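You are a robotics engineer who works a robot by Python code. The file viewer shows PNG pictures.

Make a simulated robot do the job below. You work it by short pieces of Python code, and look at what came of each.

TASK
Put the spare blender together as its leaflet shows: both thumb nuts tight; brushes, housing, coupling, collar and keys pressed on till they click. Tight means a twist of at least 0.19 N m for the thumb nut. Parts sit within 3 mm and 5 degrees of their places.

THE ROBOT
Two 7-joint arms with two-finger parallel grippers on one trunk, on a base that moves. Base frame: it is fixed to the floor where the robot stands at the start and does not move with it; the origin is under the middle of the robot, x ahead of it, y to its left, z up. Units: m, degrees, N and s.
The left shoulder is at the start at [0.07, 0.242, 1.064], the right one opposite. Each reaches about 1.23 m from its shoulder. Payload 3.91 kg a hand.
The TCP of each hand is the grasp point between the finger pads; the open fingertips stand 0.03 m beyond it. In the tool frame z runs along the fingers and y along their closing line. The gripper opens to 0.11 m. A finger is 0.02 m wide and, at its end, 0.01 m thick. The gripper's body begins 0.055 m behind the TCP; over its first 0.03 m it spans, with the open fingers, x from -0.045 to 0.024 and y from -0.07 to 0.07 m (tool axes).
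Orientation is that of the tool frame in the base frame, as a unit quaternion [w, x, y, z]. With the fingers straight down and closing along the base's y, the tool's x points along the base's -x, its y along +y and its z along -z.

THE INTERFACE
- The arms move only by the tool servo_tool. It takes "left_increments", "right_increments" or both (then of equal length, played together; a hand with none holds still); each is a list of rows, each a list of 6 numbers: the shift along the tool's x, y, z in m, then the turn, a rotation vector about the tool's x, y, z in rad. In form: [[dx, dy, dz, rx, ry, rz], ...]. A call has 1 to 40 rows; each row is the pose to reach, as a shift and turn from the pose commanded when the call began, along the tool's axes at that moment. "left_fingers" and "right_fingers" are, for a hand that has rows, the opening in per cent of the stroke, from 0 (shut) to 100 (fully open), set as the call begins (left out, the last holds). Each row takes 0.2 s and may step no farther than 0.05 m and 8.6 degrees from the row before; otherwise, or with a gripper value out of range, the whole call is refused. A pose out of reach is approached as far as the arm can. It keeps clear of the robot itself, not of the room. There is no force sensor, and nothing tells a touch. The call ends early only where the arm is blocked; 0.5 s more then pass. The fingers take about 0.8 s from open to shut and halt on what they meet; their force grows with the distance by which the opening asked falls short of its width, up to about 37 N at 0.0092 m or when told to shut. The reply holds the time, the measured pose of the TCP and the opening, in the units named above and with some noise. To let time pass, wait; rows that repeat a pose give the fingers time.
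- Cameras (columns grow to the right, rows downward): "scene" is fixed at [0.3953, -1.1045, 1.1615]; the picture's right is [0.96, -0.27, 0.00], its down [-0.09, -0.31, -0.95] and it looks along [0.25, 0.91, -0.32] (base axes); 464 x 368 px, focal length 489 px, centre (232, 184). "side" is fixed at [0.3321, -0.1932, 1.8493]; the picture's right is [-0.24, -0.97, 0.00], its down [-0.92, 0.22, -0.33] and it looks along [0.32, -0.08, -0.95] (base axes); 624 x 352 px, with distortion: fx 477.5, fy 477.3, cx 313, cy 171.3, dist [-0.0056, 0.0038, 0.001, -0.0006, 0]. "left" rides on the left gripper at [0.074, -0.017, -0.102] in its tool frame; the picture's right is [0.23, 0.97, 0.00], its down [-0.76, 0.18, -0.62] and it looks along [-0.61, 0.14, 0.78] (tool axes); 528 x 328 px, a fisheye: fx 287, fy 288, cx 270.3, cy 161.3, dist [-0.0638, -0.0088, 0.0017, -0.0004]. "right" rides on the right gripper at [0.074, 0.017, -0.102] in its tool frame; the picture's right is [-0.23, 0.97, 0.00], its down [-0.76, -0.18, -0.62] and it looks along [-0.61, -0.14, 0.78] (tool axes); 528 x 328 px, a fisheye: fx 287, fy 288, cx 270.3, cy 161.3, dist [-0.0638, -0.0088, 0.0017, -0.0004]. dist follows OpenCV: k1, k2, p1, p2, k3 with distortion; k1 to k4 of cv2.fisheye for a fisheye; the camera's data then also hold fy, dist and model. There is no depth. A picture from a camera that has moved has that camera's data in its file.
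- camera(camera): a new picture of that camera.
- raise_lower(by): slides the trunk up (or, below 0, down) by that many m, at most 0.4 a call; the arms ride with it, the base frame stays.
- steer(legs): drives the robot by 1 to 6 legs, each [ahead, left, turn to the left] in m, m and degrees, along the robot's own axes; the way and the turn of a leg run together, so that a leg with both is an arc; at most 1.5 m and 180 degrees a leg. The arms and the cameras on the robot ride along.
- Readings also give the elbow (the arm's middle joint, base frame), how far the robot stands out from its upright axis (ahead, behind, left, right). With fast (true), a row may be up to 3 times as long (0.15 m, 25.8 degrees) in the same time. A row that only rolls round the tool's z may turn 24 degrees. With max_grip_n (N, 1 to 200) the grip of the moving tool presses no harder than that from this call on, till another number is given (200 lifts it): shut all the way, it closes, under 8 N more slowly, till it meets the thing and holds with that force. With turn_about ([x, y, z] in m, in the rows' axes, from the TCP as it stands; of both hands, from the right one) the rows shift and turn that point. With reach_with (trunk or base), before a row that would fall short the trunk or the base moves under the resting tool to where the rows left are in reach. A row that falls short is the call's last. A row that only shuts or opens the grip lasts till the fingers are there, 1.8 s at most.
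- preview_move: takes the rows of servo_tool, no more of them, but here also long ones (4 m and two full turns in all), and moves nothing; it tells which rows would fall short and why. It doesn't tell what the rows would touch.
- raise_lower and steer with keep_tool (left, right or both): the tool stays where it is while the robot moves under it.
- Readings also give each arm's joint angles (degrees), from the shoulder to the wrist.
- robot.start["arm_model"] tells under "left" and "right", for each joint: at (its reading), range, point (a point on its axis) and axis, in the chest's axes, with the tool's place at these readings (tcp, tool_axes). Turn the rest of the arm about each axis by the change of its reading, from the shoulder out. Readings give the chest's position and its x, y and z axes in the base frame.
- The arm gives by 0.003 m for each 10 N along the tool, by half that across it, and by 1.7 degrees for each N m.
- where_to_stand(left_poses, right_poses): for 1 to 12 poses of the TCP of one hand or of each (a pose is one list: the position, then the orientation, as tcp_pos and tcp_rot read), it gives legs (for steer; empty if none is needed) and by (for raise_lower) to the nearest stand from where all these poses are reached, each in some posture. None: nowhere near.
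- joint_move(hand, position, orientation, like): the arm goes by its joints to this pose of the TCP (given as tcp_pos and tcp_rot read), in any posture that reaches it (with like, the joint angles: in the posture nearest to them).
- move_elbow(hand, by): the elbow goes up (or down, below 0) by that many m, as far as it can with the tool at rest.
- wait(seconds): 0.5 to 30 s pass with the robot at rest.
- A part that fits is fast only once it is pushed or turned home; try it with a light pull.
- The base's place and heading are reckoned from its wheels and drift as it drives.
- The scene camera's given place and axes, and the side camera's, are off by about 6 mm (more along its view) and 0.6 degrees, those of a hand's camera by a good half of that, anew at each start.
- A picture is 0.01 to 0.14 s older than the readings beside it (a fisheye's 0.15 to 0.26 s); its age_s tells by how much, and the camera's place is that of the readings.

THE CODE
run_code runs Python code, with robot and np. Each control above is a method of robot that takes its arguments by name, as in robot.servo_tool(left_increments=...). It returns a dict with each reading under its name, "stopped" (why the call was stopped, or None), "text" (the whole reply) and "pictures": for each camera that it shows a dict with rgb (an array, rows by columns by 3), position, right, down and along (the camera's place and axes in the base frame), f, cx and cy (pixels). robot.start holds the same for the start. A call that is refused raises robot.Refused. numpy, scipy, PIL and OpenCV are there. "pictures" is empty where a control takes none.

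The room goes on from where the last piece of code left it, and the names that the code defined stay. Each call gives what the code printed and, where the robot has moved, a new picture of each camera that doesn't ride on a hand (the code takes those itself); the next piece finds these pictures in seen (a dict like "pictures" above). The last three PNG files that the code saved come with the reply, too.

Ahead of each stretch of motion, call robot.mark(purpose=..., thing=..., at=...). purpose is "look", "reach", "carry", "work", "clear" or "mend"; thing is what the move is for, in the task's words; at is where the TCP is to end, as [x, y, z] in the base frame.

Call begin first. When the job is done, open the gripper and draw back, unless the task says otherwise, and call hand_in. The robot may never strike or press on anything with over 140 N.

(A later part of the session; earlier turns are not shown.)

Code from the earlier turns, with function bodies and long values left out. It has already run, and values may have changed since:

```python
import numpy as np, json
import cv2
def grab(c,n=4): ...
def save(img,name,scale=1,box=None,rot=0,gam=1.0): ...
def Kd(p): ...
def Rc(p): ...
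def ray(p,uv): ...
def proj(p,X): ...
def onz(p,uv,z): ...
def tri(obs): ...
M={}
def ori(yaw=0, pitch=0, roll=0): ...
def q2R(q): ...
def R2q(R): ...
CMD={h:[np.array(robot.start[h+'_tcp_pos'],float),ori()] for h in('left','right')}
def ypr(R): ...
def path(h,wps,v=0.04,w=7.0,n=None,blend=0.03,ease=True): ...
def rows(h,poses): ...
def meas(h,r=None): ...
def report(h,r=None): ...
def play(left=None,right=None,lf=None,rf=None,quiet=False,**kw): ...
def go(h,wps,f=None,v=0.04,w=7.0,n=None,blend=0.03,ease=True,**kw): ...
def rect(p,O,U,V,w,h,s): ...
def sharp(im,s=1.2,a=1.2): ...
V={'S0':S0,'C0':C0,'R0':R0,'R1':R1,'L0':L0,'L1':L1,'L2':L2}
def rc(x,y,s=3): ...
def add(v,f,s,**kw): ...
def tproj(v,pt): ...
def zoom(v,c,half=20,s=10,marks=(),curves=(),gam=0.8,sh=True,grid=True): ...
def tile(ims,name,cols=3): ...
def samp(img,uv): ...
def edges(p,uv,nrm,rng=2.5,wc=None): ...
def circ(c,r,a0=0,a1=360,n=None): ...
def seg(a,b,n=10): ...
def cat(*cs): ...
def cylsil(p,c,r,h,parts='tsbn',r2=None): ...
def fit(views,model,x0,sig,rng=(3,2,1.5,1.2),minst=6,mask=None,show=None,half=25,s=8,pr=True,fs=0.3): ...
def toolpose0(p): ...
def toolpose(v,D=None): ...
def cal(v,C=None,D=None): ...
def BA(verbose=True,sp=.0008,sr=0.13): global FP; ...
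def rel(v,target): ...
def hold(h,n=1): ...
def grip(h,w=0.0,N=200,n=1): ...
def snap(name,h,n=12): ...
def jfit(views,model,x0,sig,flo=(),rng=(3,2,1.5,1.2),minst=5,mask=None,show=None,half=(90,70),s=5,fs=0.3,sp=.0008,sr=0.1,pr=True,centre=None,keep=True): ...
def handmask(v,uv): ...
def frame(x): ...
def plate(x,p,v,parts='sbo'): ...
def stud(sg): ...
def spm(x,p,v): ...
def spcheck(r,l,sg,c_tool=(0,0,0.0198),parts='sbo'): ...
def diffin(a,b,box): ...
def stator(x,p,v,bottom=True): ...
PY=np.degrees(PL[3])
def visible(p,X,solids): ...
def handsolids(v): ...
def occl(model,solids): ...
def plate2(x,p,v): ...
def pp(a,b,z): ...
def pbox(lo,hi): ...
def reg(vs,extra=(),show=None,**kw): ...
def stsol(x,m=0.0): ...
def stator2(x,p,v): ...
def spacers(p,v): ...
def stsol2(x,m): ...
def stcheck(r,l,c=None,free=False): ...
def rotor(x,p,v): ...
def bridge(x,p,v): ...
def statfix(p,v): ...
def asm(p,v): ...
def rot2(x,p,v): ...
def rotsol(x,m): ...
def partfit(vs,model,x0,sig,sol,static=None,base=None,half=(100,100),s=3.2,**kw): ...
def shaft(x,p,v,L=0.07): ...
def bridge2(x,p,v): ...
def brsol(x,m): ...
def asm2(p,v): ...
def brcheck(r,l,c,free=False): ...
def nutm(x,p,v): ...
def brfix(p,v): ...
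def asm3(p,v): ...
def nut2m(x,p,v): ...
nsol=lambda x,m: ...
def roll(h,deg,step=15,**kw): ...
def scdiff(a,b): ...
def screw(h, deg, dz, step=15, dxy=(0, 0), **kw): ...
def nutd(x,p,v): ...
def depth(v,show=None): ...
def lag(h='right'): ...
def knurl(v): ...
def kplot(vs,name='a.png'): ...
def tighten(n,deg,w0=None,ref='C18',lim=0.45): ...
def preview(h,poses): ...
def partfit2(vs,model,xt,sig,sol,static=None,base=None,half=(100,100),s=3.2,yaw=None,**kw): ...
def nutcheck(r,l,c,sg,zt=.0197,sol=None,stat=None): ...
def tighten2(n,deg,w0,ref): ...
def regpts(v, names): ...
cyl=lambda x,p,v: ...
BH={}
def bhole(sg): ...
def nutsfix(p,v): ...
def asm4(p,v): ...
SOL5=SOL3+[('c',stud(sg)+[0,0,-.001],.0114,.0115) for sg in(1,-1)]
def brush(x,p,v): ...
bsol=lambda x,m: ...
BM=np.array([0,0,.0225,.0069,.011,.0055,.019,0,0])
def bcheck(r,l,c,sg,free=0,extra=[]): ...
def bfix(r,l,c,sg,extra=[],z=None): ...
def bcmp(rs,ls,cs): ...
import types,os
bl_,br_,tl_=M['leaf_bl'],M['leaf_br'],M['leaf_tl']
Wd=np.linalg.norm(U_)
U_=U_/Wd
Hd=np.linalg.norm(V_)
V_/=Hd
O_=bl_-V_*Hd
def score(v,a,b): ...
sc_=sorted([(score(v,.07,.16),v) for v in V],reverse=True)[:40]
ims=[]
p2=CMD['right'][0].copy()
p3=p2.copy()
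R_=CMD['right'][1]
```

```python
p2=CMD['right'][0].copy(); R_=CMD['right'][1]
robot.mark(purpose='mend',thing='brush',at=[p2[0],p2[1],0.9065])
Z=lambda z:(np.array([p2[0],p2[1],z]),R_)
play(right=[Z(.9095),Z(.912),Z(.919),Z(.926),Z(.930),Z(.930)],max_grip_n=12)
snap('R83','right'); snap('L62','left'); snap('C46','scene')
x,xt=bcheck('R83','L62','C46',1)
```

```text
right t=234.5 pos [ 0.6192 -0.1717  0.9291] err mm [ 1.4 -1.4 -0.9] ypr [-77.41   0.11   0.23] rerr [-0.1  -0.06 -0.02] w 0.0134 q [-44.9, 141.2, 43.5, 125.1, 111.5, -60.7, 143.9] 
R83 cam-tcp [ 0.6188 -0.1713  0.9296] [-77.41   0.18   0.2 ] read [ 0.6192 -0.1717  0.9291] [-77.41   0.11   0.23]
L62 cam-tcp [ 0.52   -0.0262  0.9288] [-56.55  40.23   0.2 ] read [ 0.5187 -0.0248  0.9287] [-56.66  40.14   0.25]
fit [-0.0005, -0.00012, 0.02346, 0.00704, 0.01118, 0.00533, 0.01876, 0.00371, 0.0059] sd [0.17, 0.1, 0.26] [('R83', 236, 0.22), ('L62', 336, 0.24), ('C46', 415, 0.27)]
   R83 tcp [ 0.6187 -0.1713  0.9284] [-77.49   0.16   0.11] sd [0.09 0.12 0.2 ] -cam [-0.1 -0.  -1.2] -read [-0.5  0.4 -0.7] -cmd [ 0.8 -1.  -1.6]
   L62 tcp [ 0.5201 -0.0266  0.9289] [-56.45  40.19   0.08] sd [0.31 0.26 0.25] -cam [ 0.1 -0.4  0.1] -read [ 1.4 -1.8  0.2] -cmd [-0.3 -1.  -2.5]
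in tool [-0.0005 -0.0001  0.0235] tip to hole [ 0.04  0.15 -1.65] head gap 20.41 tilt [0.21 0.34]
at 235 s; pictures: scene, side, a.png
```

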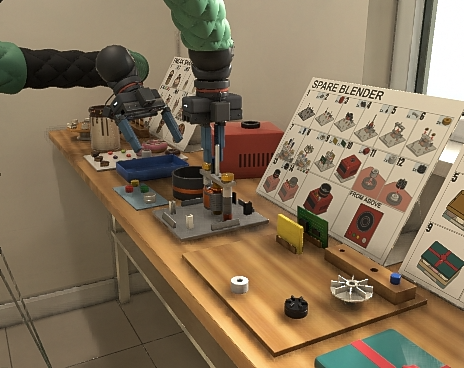

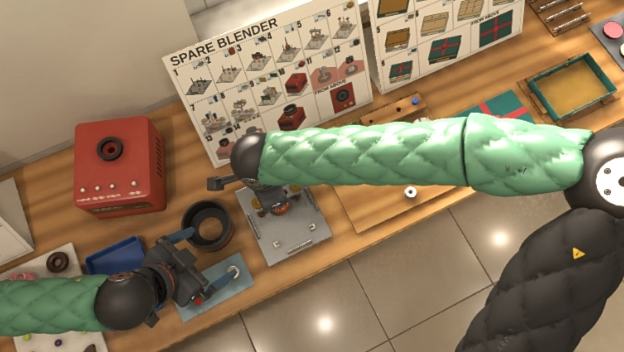

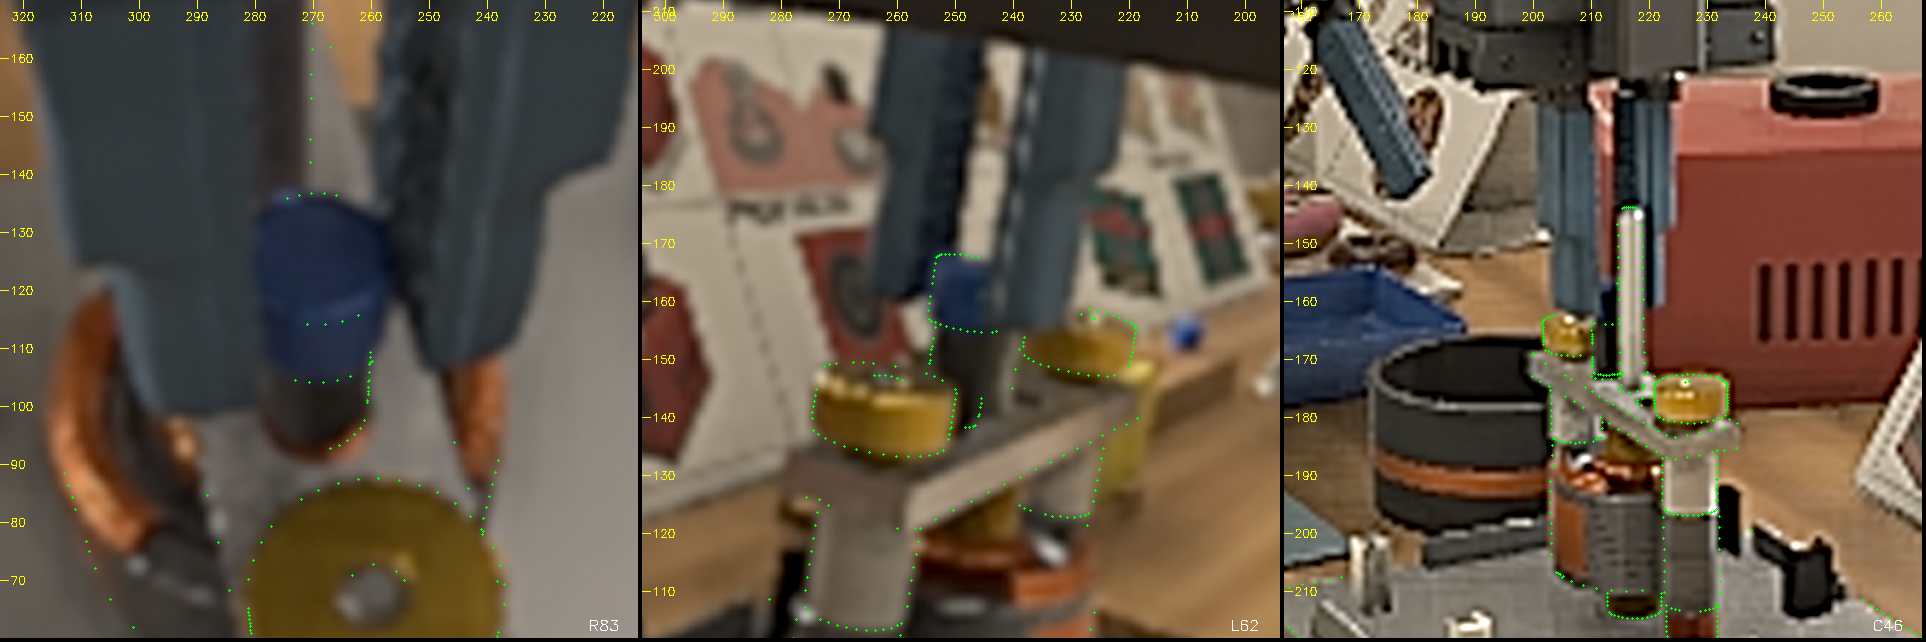

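```python
robot.mark(purpose='work',thing='brush',at=[p2[0],p2[1],0.9065])
play(right=[Z(.926),Z(.920),Z(.914)])
if meas('right')[0][2]-.914<.003:
    play(right=[Z(.9135),Z(.912),Z(.910),Z(.908),Z(.9065)],max_grip_n=1)
snap('R84','right'); snap('L63','left'); snap('C47','scene')
bfix('R84','L63','C47',1,z=BM[4]+.0008)
bcmp(['R74','R81','R82','R84'],['L53','L60','L61','L63'],['C37','C44','C45','C47'])
```

```text
right t=235.4 pos [ 0.6188 -0.1706  0.9114] err mm [ 1.  -0.3 -2.6] ypr [-77.25   0.11   0.23] rerr [-0.1  -0.06  0.14] w 0.0134 q [-46.0, 141.7, 42.7, 125.2, 110.2, -59.3, 144.6] 
right t=236.9 pos [ 0.6186 -0.1712  0.9058] err mm [ 0.8 -0.9 -0.7] ypr [-77.34   0.16  -0.02] rerr [-0.2   0.18  0.05] w 0.014 q [-46.4, 141.9, 42.4, 125.2, 109.9, -58.9, 144.6] 
R84 cam-tcp [ 0.6181 -0.1704  0.9059] [-77.2    0.1   -0.02] read [ 0.6186 -0.1712  0.9058] [-77.34   0.16  -0.02]
L63 cam-tcp [ 0.5198 -0.0262  0.9288] [-56.57  40.23   0.21] read [ 0.5185 -0.0248  0.9287] [-56.66  40.14   0.25]
fit [0.61845, -0.17185, 0.88486, 0.00704, 0.01118, 0.00533, 0.01876, 0.0, 0.0] sd [0.26, 0.2, 0.22] [('R84', 205, 0.24), ('L63', 286, 0.23), ('C47', 382, 0.25)]
   R84 tcp [ 0.6185 -0.1711  0.9076] [-77.37   0.11  -0.04] sd [0.07 0.11 0.2 ] -cam [ 0.4 -0.7  1.7] -read [-0.1  0.1  1.8] -cmd [ 0.7 -0.9  1.1]
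   L63 tcp [ 0.52   -0.0268  0.929 ] [-56.42  40.17   0.04] sd [0.32 0.27 0.25] -cam [ 0.2 -0.6  0.3] -read [ 1.5 -2.   0.3] -cmd [-0.4 -1.1 -2.4]
head gap 0.34 xy [-0.18  0.03]
at 237 s; pictures: scene, side, a.png, b.png
```

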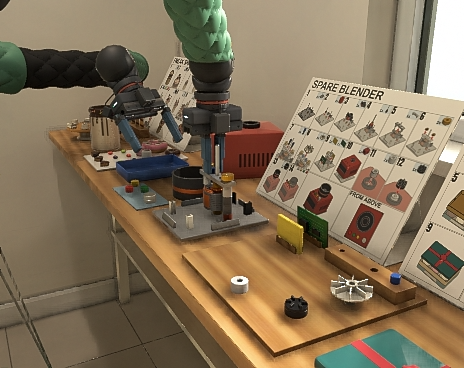

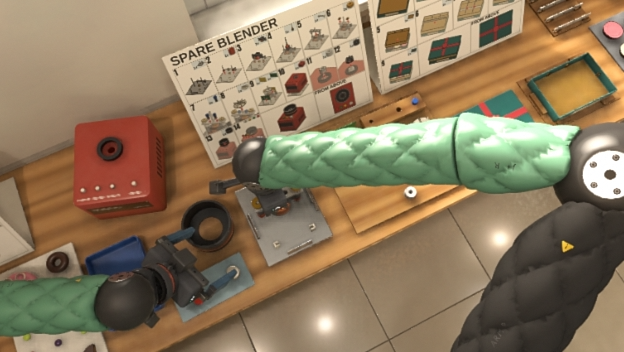

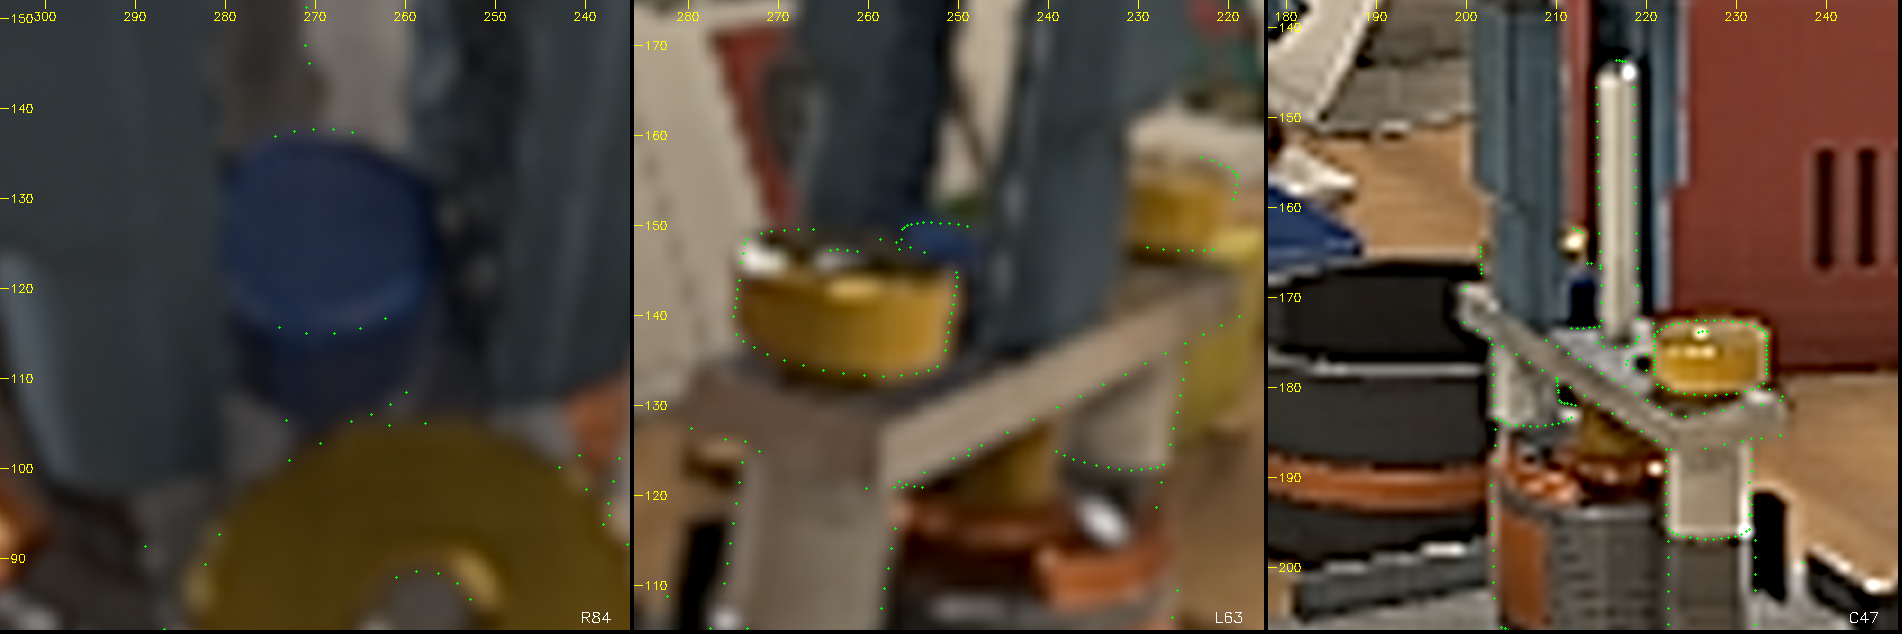

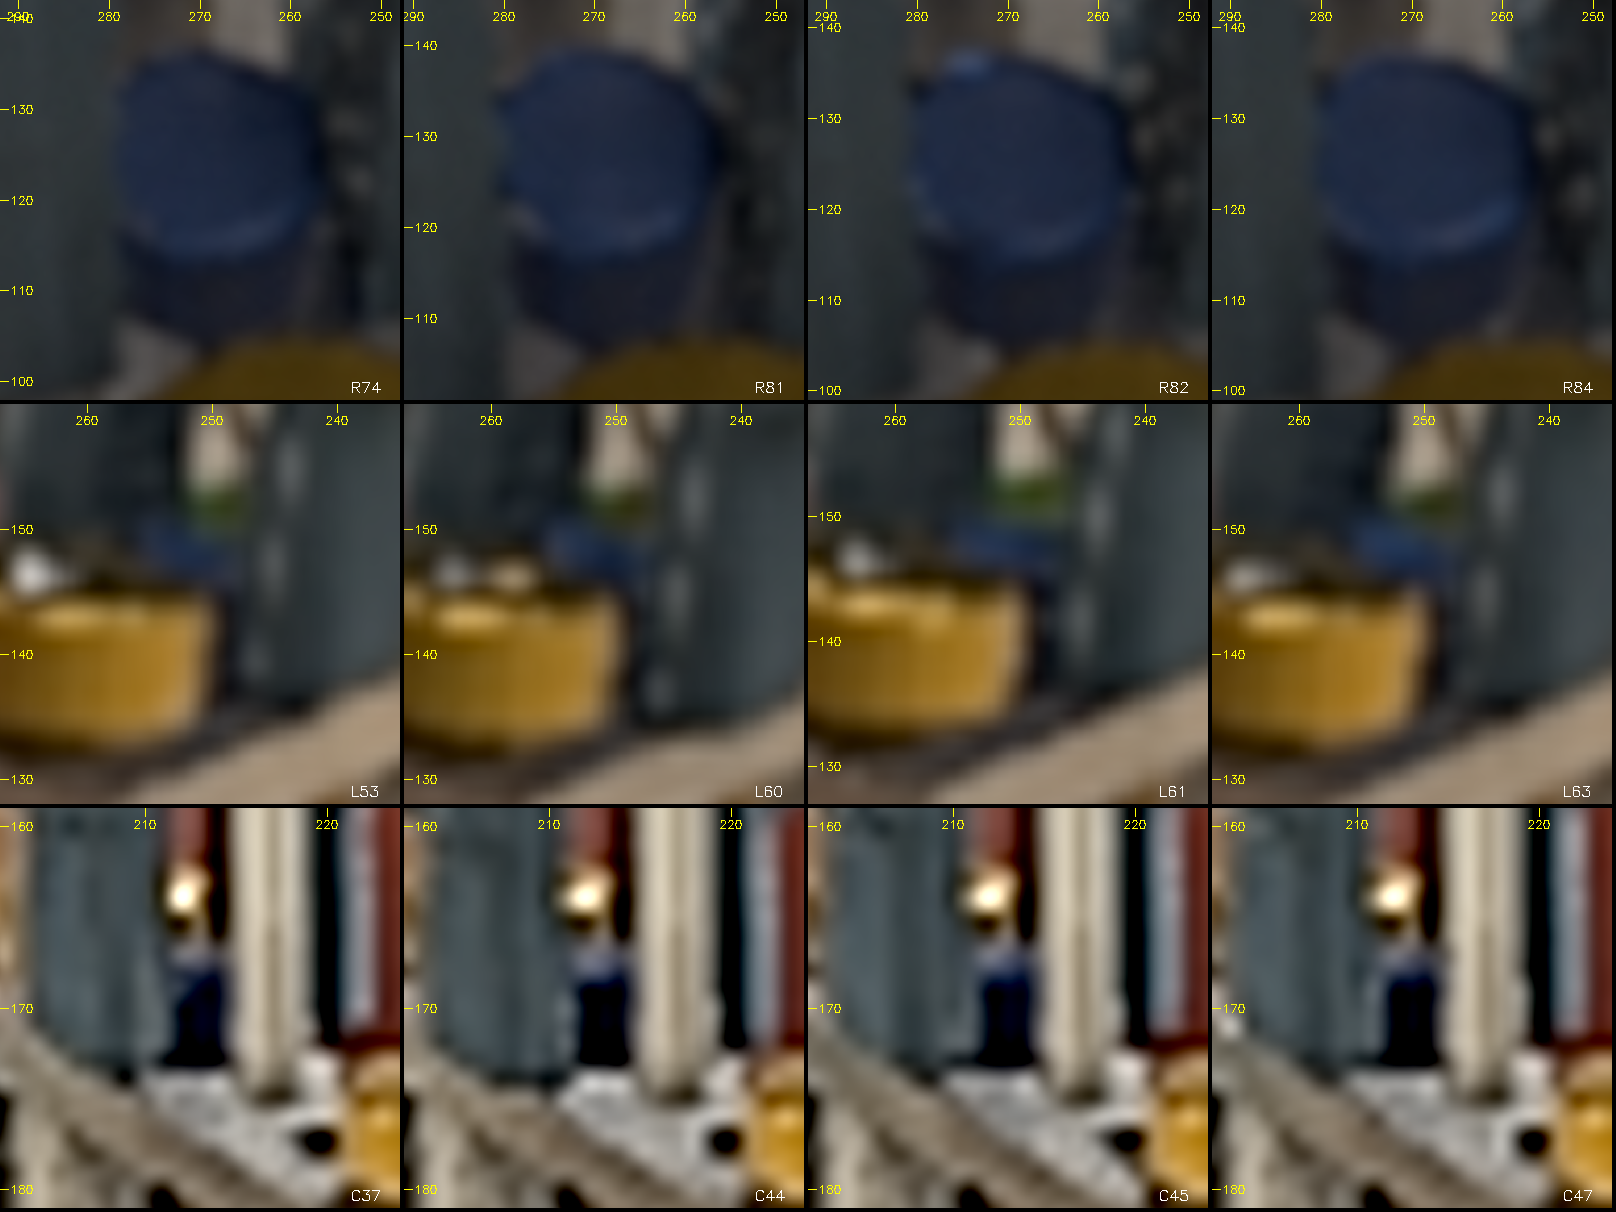

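```python
robot.mark(purpose='work',thing='brush',at=[p2[0],p2[1],0.912])
play(right=[Z(.9065),Z(.9045),Z(.902),Z(.9005),Z(.9005),Z(.904),Z(.9068)],max_grip_n=200)
play(right=[Z(.9068),Z(.9075),Z(.909),Z(.9105),Z(.912),Z(.913)],max_grip_n=1)
snap('R85','right'); snap('L64','left'); snap('C48','scene')
bfix('R85','L64','C48',1,z=BM[4]+.0004)
bcmp(['R80','R82','R84','R85'],['L59','L61','L63','L64'],['C43','C45','C47','C48'])
```

```text
right t=238.5 pos [ 0.6186 -0.1711  0.9056] err mm [ 0.8 -0.8 -1.2] ypr [-77.34   0.07  -0.09] rerr [-0.13  0.27  0.05] w 0.0126 q [-46.4, 141.9, 42.3, 125.1, 110.2, -58.9, 144.4] 
right t=240.3 pos [ 0.6192 -0.1718  0.9097] err mm [ 1.4 -1.5 -3.3] ypr [-77.25   0.36   0.29] rerr [-0.33 -0.16  0.14] w 0.0138 q [-45.8, 141.9, 42.3, 125.4, 110.0, -58.9, 144.7] 
R85 cam-tcp [ 0.618  -0.172   0.9109] [-77.37   0.38   0.24] read [ 0.6192 -0.1718  0.9097] [-77.25   0.36   0.29]
L64 cam-tcp [ 0.5198 -0.026   0.929 ] [-56.55  40.24   0.2 ] read [ 0.5195 -0.0248  0.9305] [-56.66  40.14   0.25]
fit [0.61854, -0.17188, 0.88464, 0.00704, 0.01118, 0.00533, 0.01876, 0.0, 0.0] sd [0.28, 0.2, 0.2] [('R85', 214, 0.24), ('L64', 294, 0.22), ('C48', 400, 0.26)]
   R85 tcp [ 0.6183 -0.1713  0.9116] [-77.47   0.14   0.13] sd [0.07 0.11 0.21] -cam [0.3 0.7 0.6] -read [-0.9  0.5  1.9] -cmd [ 0.5 -1.  -1.4]
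   L64 tcp [ 0.5202 -0.0267  0.9292] [-56.43  40.16   0.05] sd [0.31 0.26 0.25] -cam [ 0.4 -0.7  0.2] -read [ 0.7 -1.9 -1.3] -cmd [-0.2 -1.1 -2.3]
head gap 0.11 xy [-0.09 -0.  ]
at 240 s; pictures: scene, side, a.png, b.png
```

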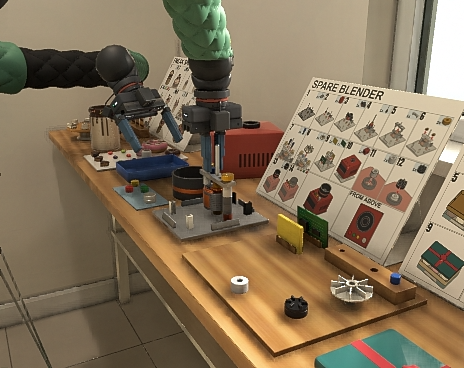

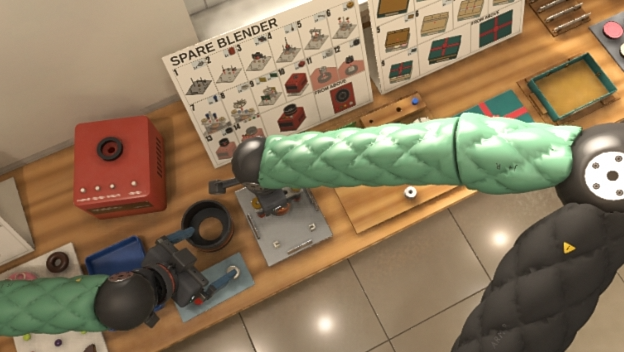

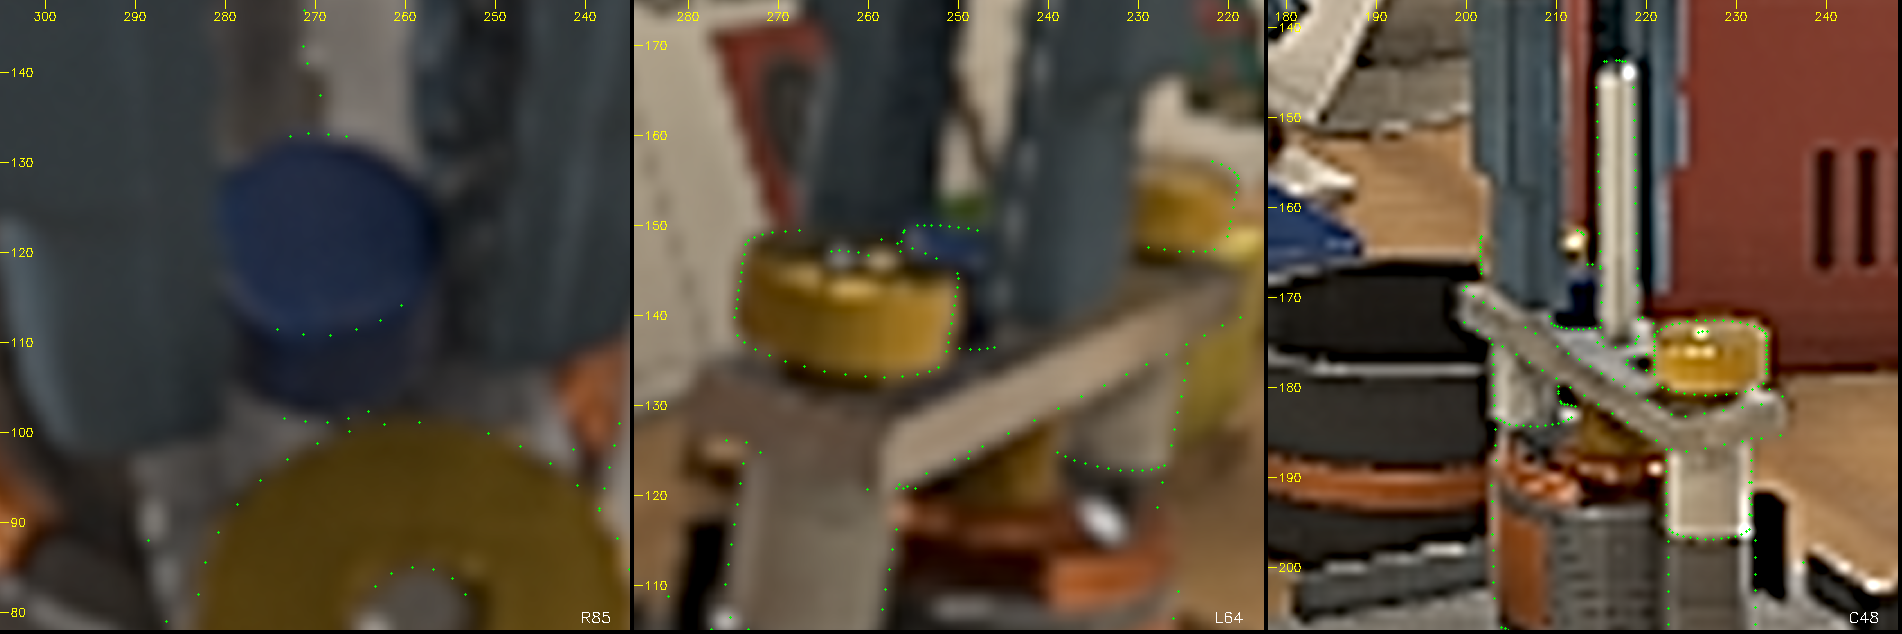

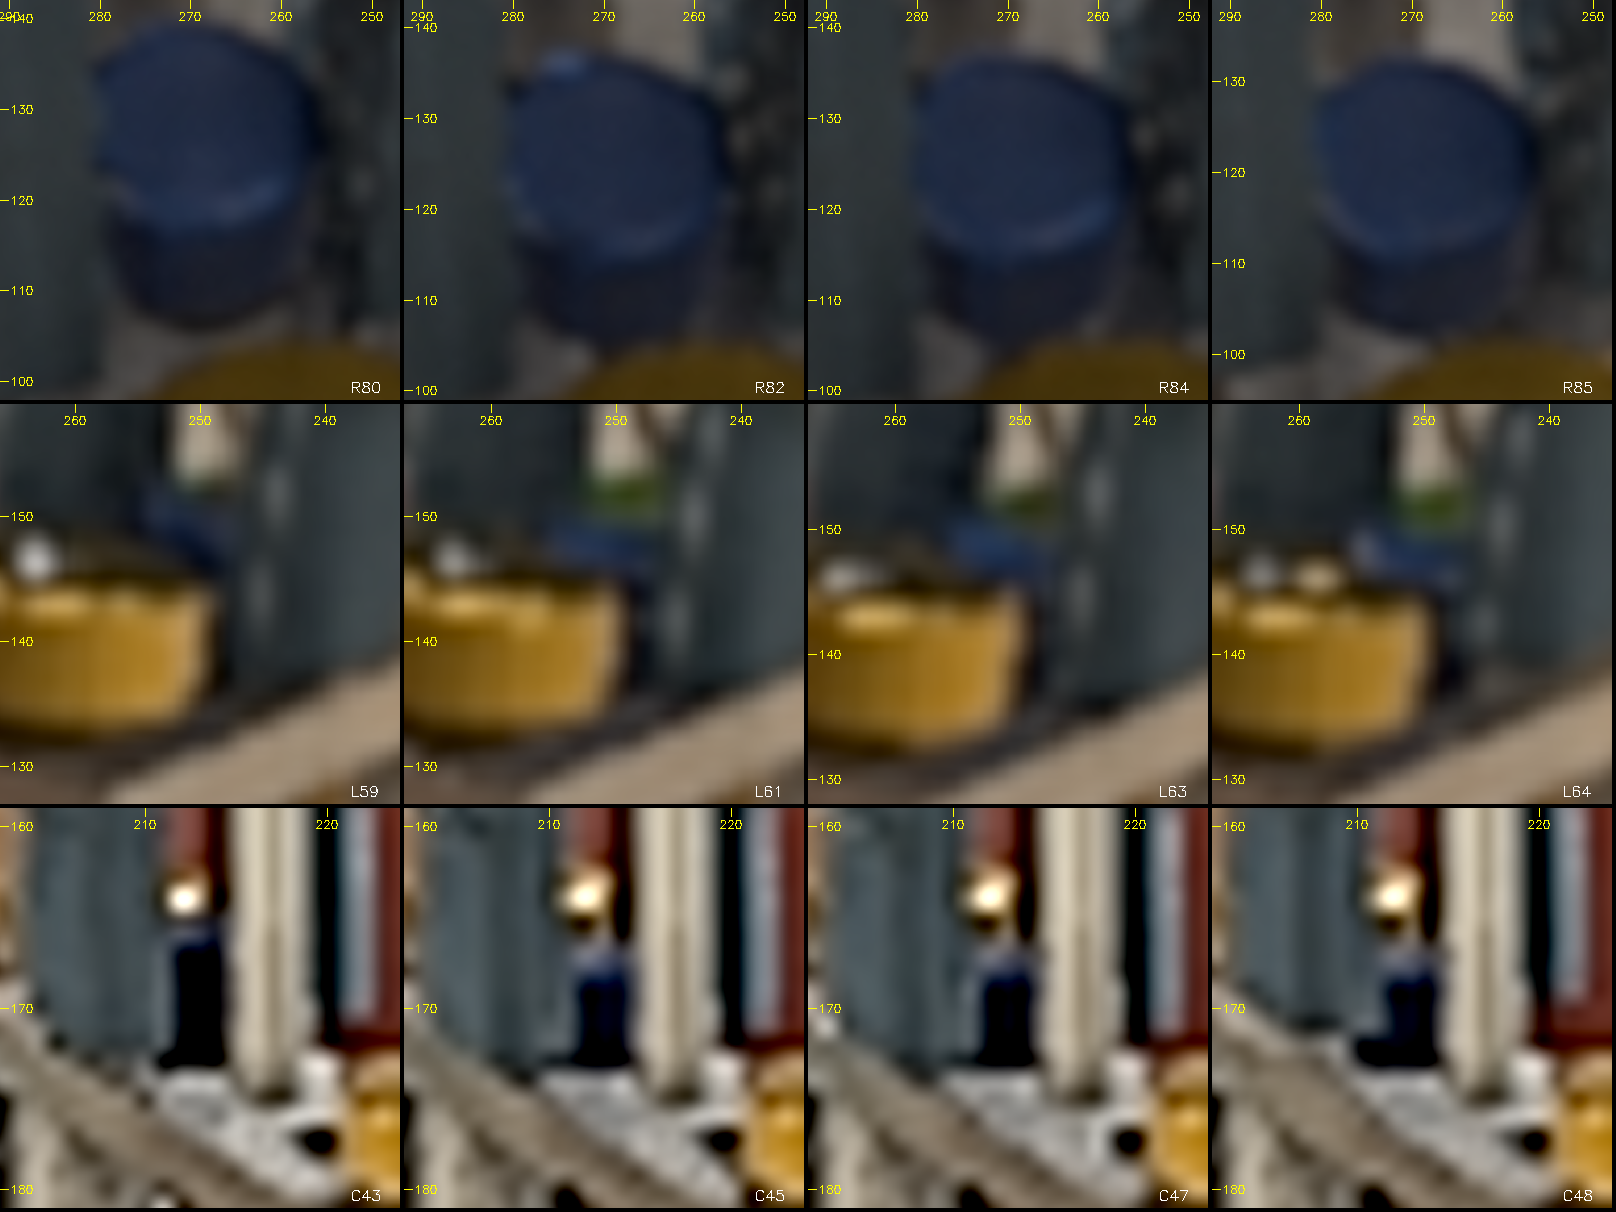

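```python
RR_=ori(PY+90,0,0.0)
b2=np.array(BH['br2'][:3]); print(BH)
p2=CMD['right'][0].copy()
hov=np.array([b2[0]-0.0002,b2[1]+0.0013,0.8555])
wps=[(np.array([p2[0],p2[1],0.995]),CMD['right'][1]),(np.array([0.70,-0.40,0.995]),ori(PY)),(np.array([hov[0]-.005,hov[1],0.93]),ori(PY+80)),(hov,RR_)]
ps=path('right',wps,v=0.035,w=8,blend=0.03)
print(len(ps),preview('right',ps[:40]))
```

```text
{'br1': array([ 0.7851, -0.5198,  0.8185,  0.0067,  0.0107]), 'br2': array([ 0.7939, -0.5618,  0.819 ,  0.0067,  0.0113])}
every row is in reach
28 True
at 240 s; pictures: scene, side
```

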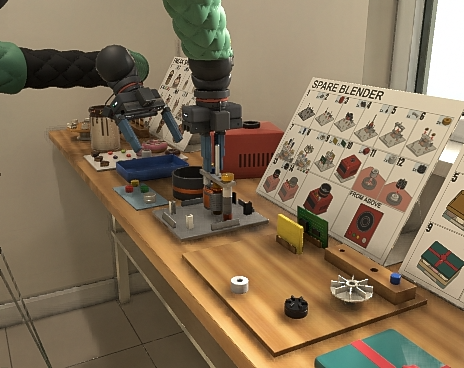

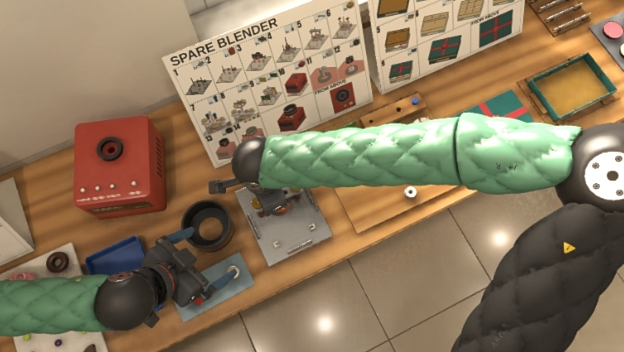

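```python
robot.mark(purpose='clear',thing='brush',at=[p2[0],p2[1],0.96])
R_=CMD['right'][1]
ps=path('right',wps,v=0.035,w=8,blend=0.03)
robot.mark(purpose='reach',thing='brush',at=hov.tolist())
play(right=[(p2+[0,0,.001],R_),(p2+[0,0,.004],R_)]+ps,rf=0.024)
snap('R86','right'); snap('C49','scene')
ims=[]
x=fit(['R86'],cyl,[b2[0],b2[1],.8188,.007,.0112],[.002,.002,0,0,0],mask=handmask,show=ims,half=40,s=8)
t,R=toolpose('R86'); print('in tool',R.T@(x[:3]-t))
ims.append(zoom('C49',proj(cal('C49'),bhole(1)),40,8))
tile(ims,'a.png',2)
```

```text
right t=247.4 pos [ 0.7954 -0.5607  0.8531] err mm [ 1.7 -0.2 -2.4] ypr [102.75   0.09   0.07] rerr [0.07 0.09 0.14] w 0.0239 q [-53.9, 121.7, 36.5, 91.0, 108.7, -68.6, -82.1] 
R86 cam-tcp [ 0.7931 -0.5616  0.8535] [102.82   0.16   0.04] read [ 0.7954 -0.5607  0.8531] [102.75   0.09   0.07]
fit [0.79224, -0.56084, 0.8188, 0.007, 0.0112] [('R86', 46, 0.11)]
in tool [-0.0009  0.0007  0.0347]
at 247 s; pictures: scene, side, a.png
```

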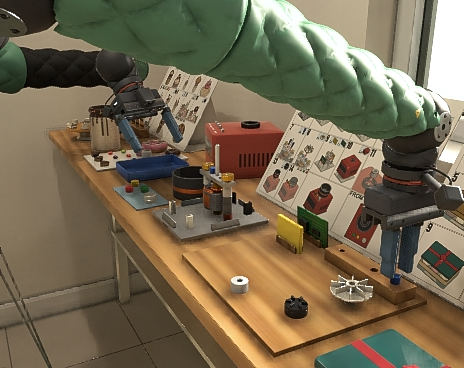

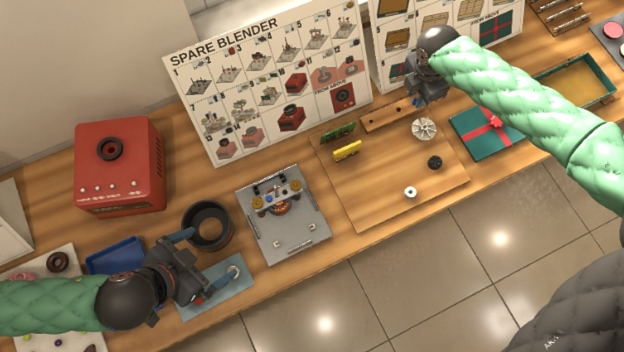

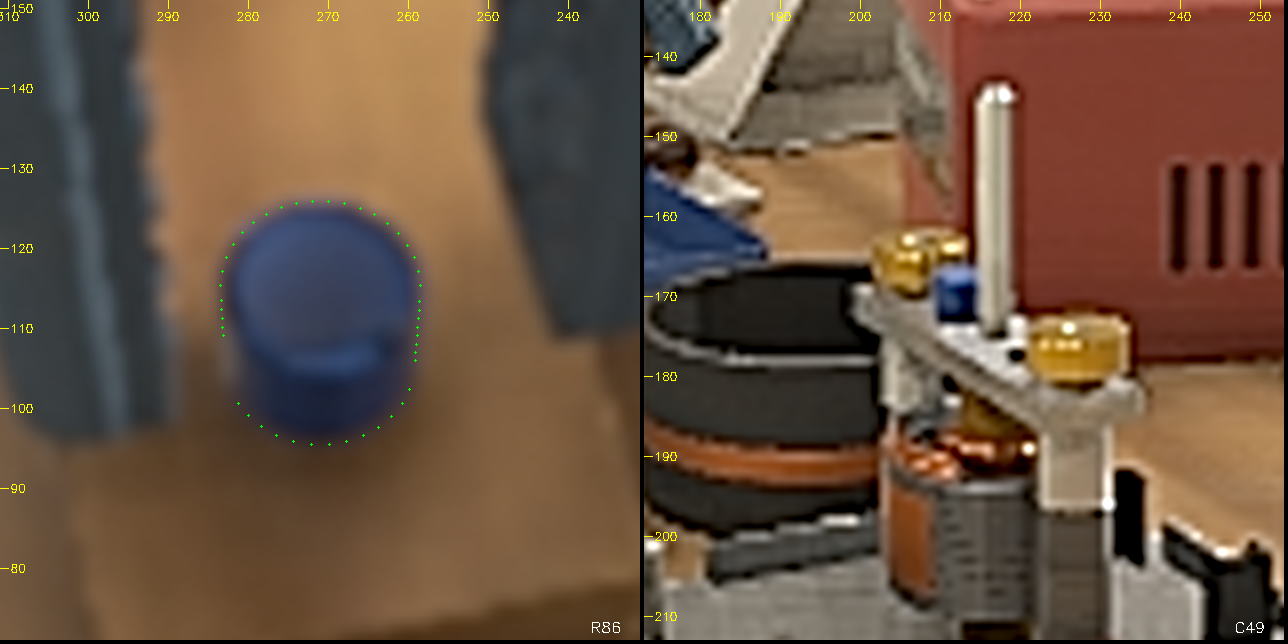

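```python
tg=rel('R86',[x[0]+.0002,x[1]-.0004,0.8188+0.0228]); print(tg)
robot.mark(purpose='reach',thing='brush',at=tg.tolist())
go('right',[(tg,RR_)],n=3)
grip('right',0.0,25)
snap('R87','right'); snap('C50','scene')
robot.mark(purpose='carry',thing='brush',at=(bhole(-1)+[0,0,.061]).tolist())
Z=lambda z:(tg+[0,0,z],RR_)
play(right=[Z(0),Z(.0007),Z(.0022),Z(.0037),Z(.0052),Z(.0065)],max_grip_n=1)
snap('R88','right'); snap('C51','scene')
ims=[zoom(v,(270,118),30,8) for v in('R87','R88')]+[zoom(v,proj(cal(v),b2),15,16) for v in('C50','C51')]
tile(ims,'a.png',4)
```

```text
[ 0.793  -0.5602  0.8436]
right t=248.5 pos [ 0.7938 -0.5608  0.842 ] err mm [ 0.8 -0.6 -1.6] ypr [102.66   0.09   0.07] rerr [0.07 0.09 0.05] w 0.0239 q [-53.3, 122.6, 34.1, 91.0, 109.8, -66.8, -82.5] 
right t=249.8 pos [ 0.7945 -0.5616  0.8423] err mm [ 1.5 -1.4 -1.3] ypr [102.82   0.25   0.05] rerr [0.23 0.11 0.21] w 0.0129 q [-53.4, 122.6, 34.2, 90.9, 110.0, -66.9, -82.7] 
R87 cam-tcp [ 0.7932 -0.5616  0.8423] [102.92   0.31   0.05] read [ 0.7945 -0.5616  0.8423] [102.82   0.25   0.05]
right t=251.4 pos [ 0.7941 -0.56    0.848 ] err mm [ 1.1  0.2 -2.1] ypr [102.75  -0.07   0.09] rerr [-0.09  0.07  0.14] w 0.0137 q [-52.8, 122.6, 34.1, 91.2, 109.8, -67.3, -82.5] 
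R88 cam-tcp [ 0.7932 -0.5618  0.8483] [102.75   0.08   0.05] read [ 0.7941 -0.56    0.848 ] [102.75  -0.07   0.09]
at 251 s; pictures: scene, side, a.png
```

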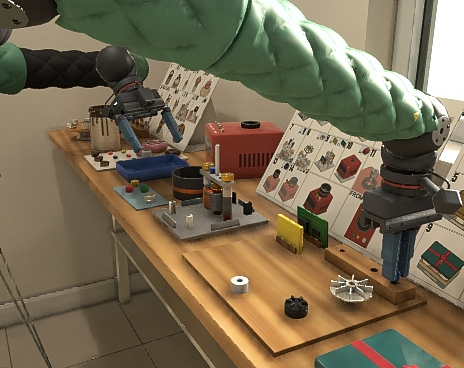

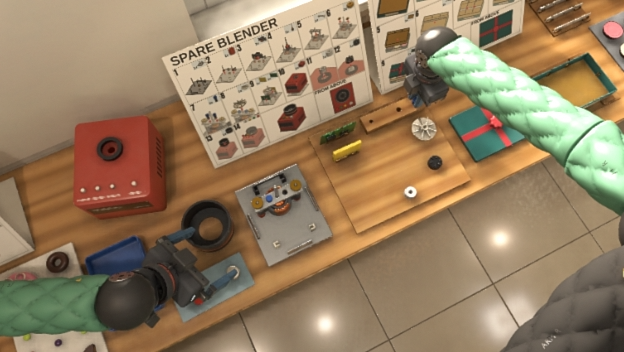

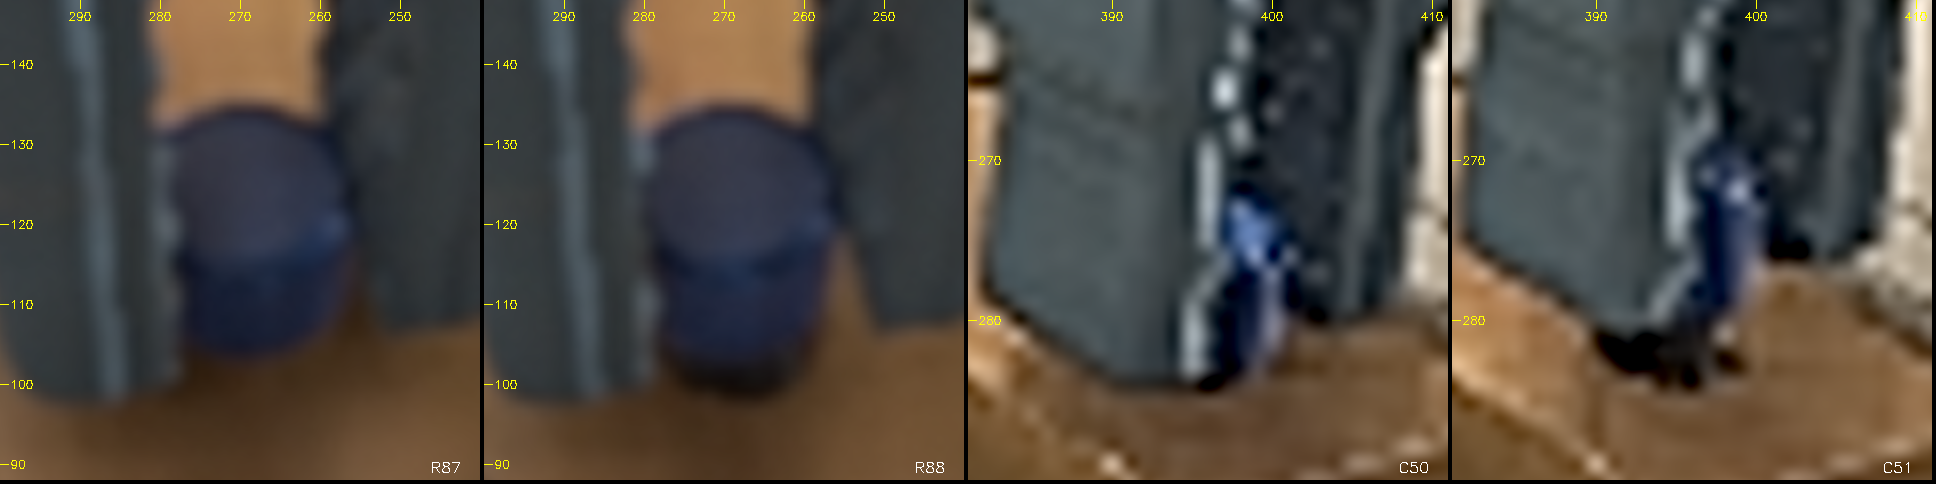

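```python
p0=CMD['right'][0].copy(); hv=bhole(-1)+[-.0008,.0010,.0595]
robot.mark(purpose='carry',thing='brush',at=hv.tolist())
wps=[(p0+[0,0,.05],RR_),(np.array([0.70,-0.38,0.985]),RR_),(np.array([hv[0],hv[1],0.985]),RR_),(hv,RR_)]
go('right',wps,v=0.035,blend=0.025,max_grip_n=200)
snap('R89','right'); snap('L65','left'); snap('C52','scene')
B1=np.array(BM,float); B1[:3]=bhole(1)+[0,0,.0115]; B1[7:]=0
SOL6=SOL5+bsol(B1,0.0005)
BM[2]=0.024; BM[7]=0; BM[8]=0
x,xt=bcheck('R89','L65','C52',-1,free=1,extra=bsol(B1,0.0005))
```

```text
right t=255.2 pos [ 0.6264 -0.2065  0.9313] err mm [ 0.7 -0.5 -1.5] ypr [102.75   0.09   0.07] rerr [0.07 0.09 0.14] w 0.0129 q [-43.3, 138.1, 41.1, 124.4, 112.0, -61.8, -40.5] 
R89 cam-tcp [ 0.6244 -0.2064  0.9322] [102.85   0.09   0.03] read [ 0.6264 -0.2065  0.9313] [102.75   0.09   0.07]
L65 cam-tcp [ 0.5197 -0.0264  0.9289] [-56.56  40.22   0.23] read [ 0.5206 -0.0247  0.9292] [-56.47  40.12   0.18]
fit [-0.00055, 4e-05, 0.02483, 0.00713, 0.01098, 0.00578, 0.0195, 0.00596, -0.00271] sd [0.21, 0.17, 0.28, 0.15, 0.3, 0.12, 0.32, 6.64, 6.97] [('R89', 208, 0.24), ('L65', 339, 0.24), ('C52', 428, 0.28)]
   R89 tcp [ 0.6257 -0.2076  0.9345] [102.84   0.14   0.22] sd [0.1  0.14 0.21] -cam [ 1.3 -1.2  2.3] -read [-0.7 -1.1  3.2] -cmd [ 0.  -1.6  1.7]
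   L65 tcp [ 0.5202 -0.027   0.9289] [-56.4   40.15   0.06] sd [0.31 0.26 0.25] -cam [ 0.5 -0.6 -0.1] -read [-0.4 -2.3 -0.3] -cmd [-0.2 -1.4 -2.6]
in tool [-0.0005  0.      0.0248] tip to hole [ 1.23 -0.   -5.89] head gap 25.39 tilt [ 0.34 -0.16]
at 255 s; pictures: scene, side, a.png
```

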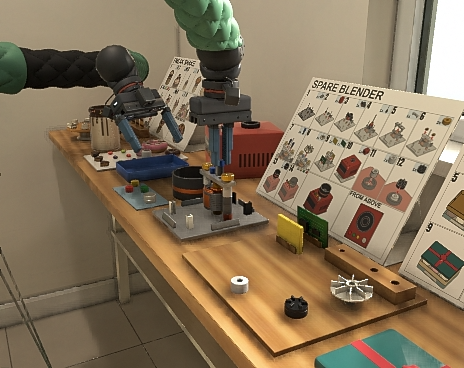

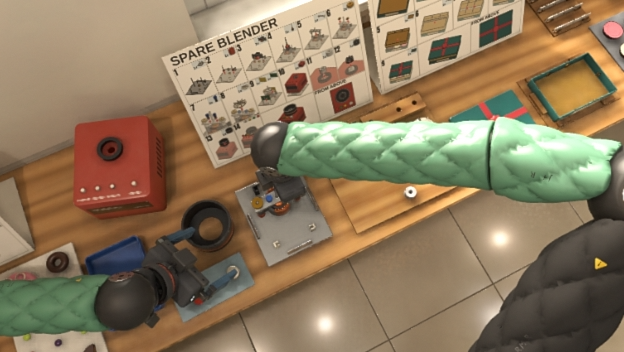

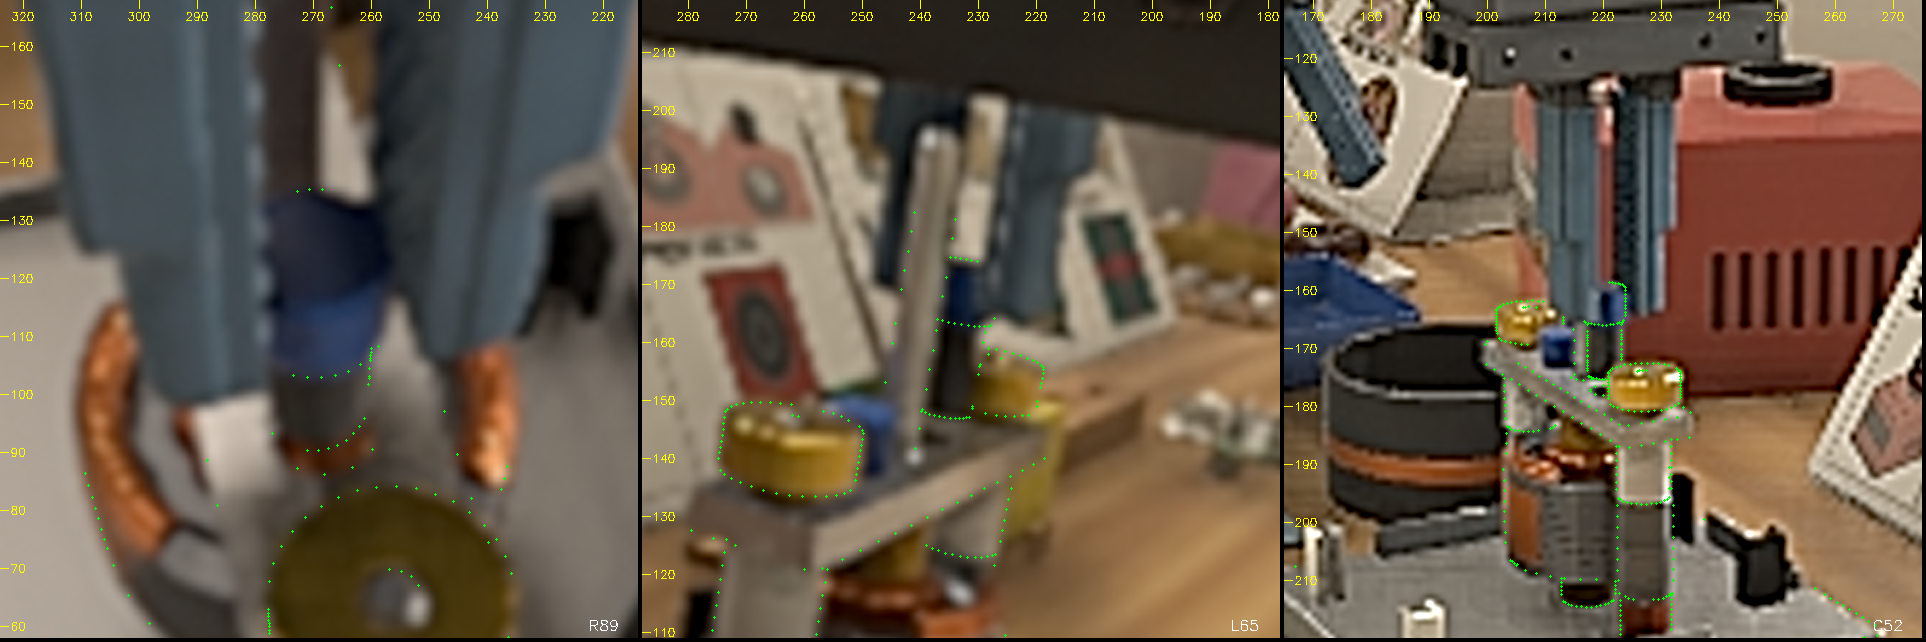

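```python
BM[:3]=[0,0,0.0246]
p0=CMD['right'][0]+[.0011,0,-.0035]
go('right',[(p0,RR_)],n=2)
snap('R90','right'); snap('L66','left'); snap('C53','scene')
x,xt=bcheck('R90','L66','C53',-1,free=1,extra=bsol(B1,0.0005))
```

```text
right t=256.1 pos [ 0.6272 -0.2062  0.9275] err mm [ 0.4 -0.2 -1.8] ypr [102.75   0.09   0.07] rerr [0.07 0.09 0.14] w 0.0129 q [-43.6, 138.3, 41.0, 124.3, 111.8, -61.6, -40.4] 
R90 cam-tcp [ 0.6271 -0.2071  0.9278] [102.9    0.21   0.16] read [ 0.6272 -0.2062  0.9275] [102.75   0.09   0.07]
L66 cam-tcp [ 0.5198 -0.0264  0.9289] [-56.55  40.22   0.22] read [ 0.5207 -0.0246  0.9291] [-56.47  40.12   0.18]
fit [-0.00015, -0.00042, 0.02444, 0.00695, 0.0106, 0.00513, 0.02203, -0.00665, -0.00709] sd [0.21, 0.17, 0.28, 0.15, 0.31, 0.12, 0.38, 6.45, 7.1] [('R90', 206, 0.22), ('L66', 320, 0.24), ('C53', 406, 0.26)]
   R90 tcp [ 0.6273 -0.2076  0.9301] [102.84   0.09   0.39] sd [0.08 0.13 0.2 ] -cam [ 0.2 -0.5  2.3] -read [ 0.1 -1.4  2.6] -cmd [ 0.5 -1.6  0.7]
   L66 tcp [ 0.5204 -0.0269  0.9288] [-56.47  40.16   0.08] sd [0.31 0.27 0.26] -cam [ 0.6 -0.5 -0.1] -read [-0.3 -2.3 -0.3] -cmd [-0.  -1.2 -2.6]
in tool [-0.0002 -0.0004  0.0244] tip to hole [-1.21  0.15  0.35] head gap 21.68 tilt [-0.38 -0.41]
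at 256 s; pictures: scene, side, a.png
```

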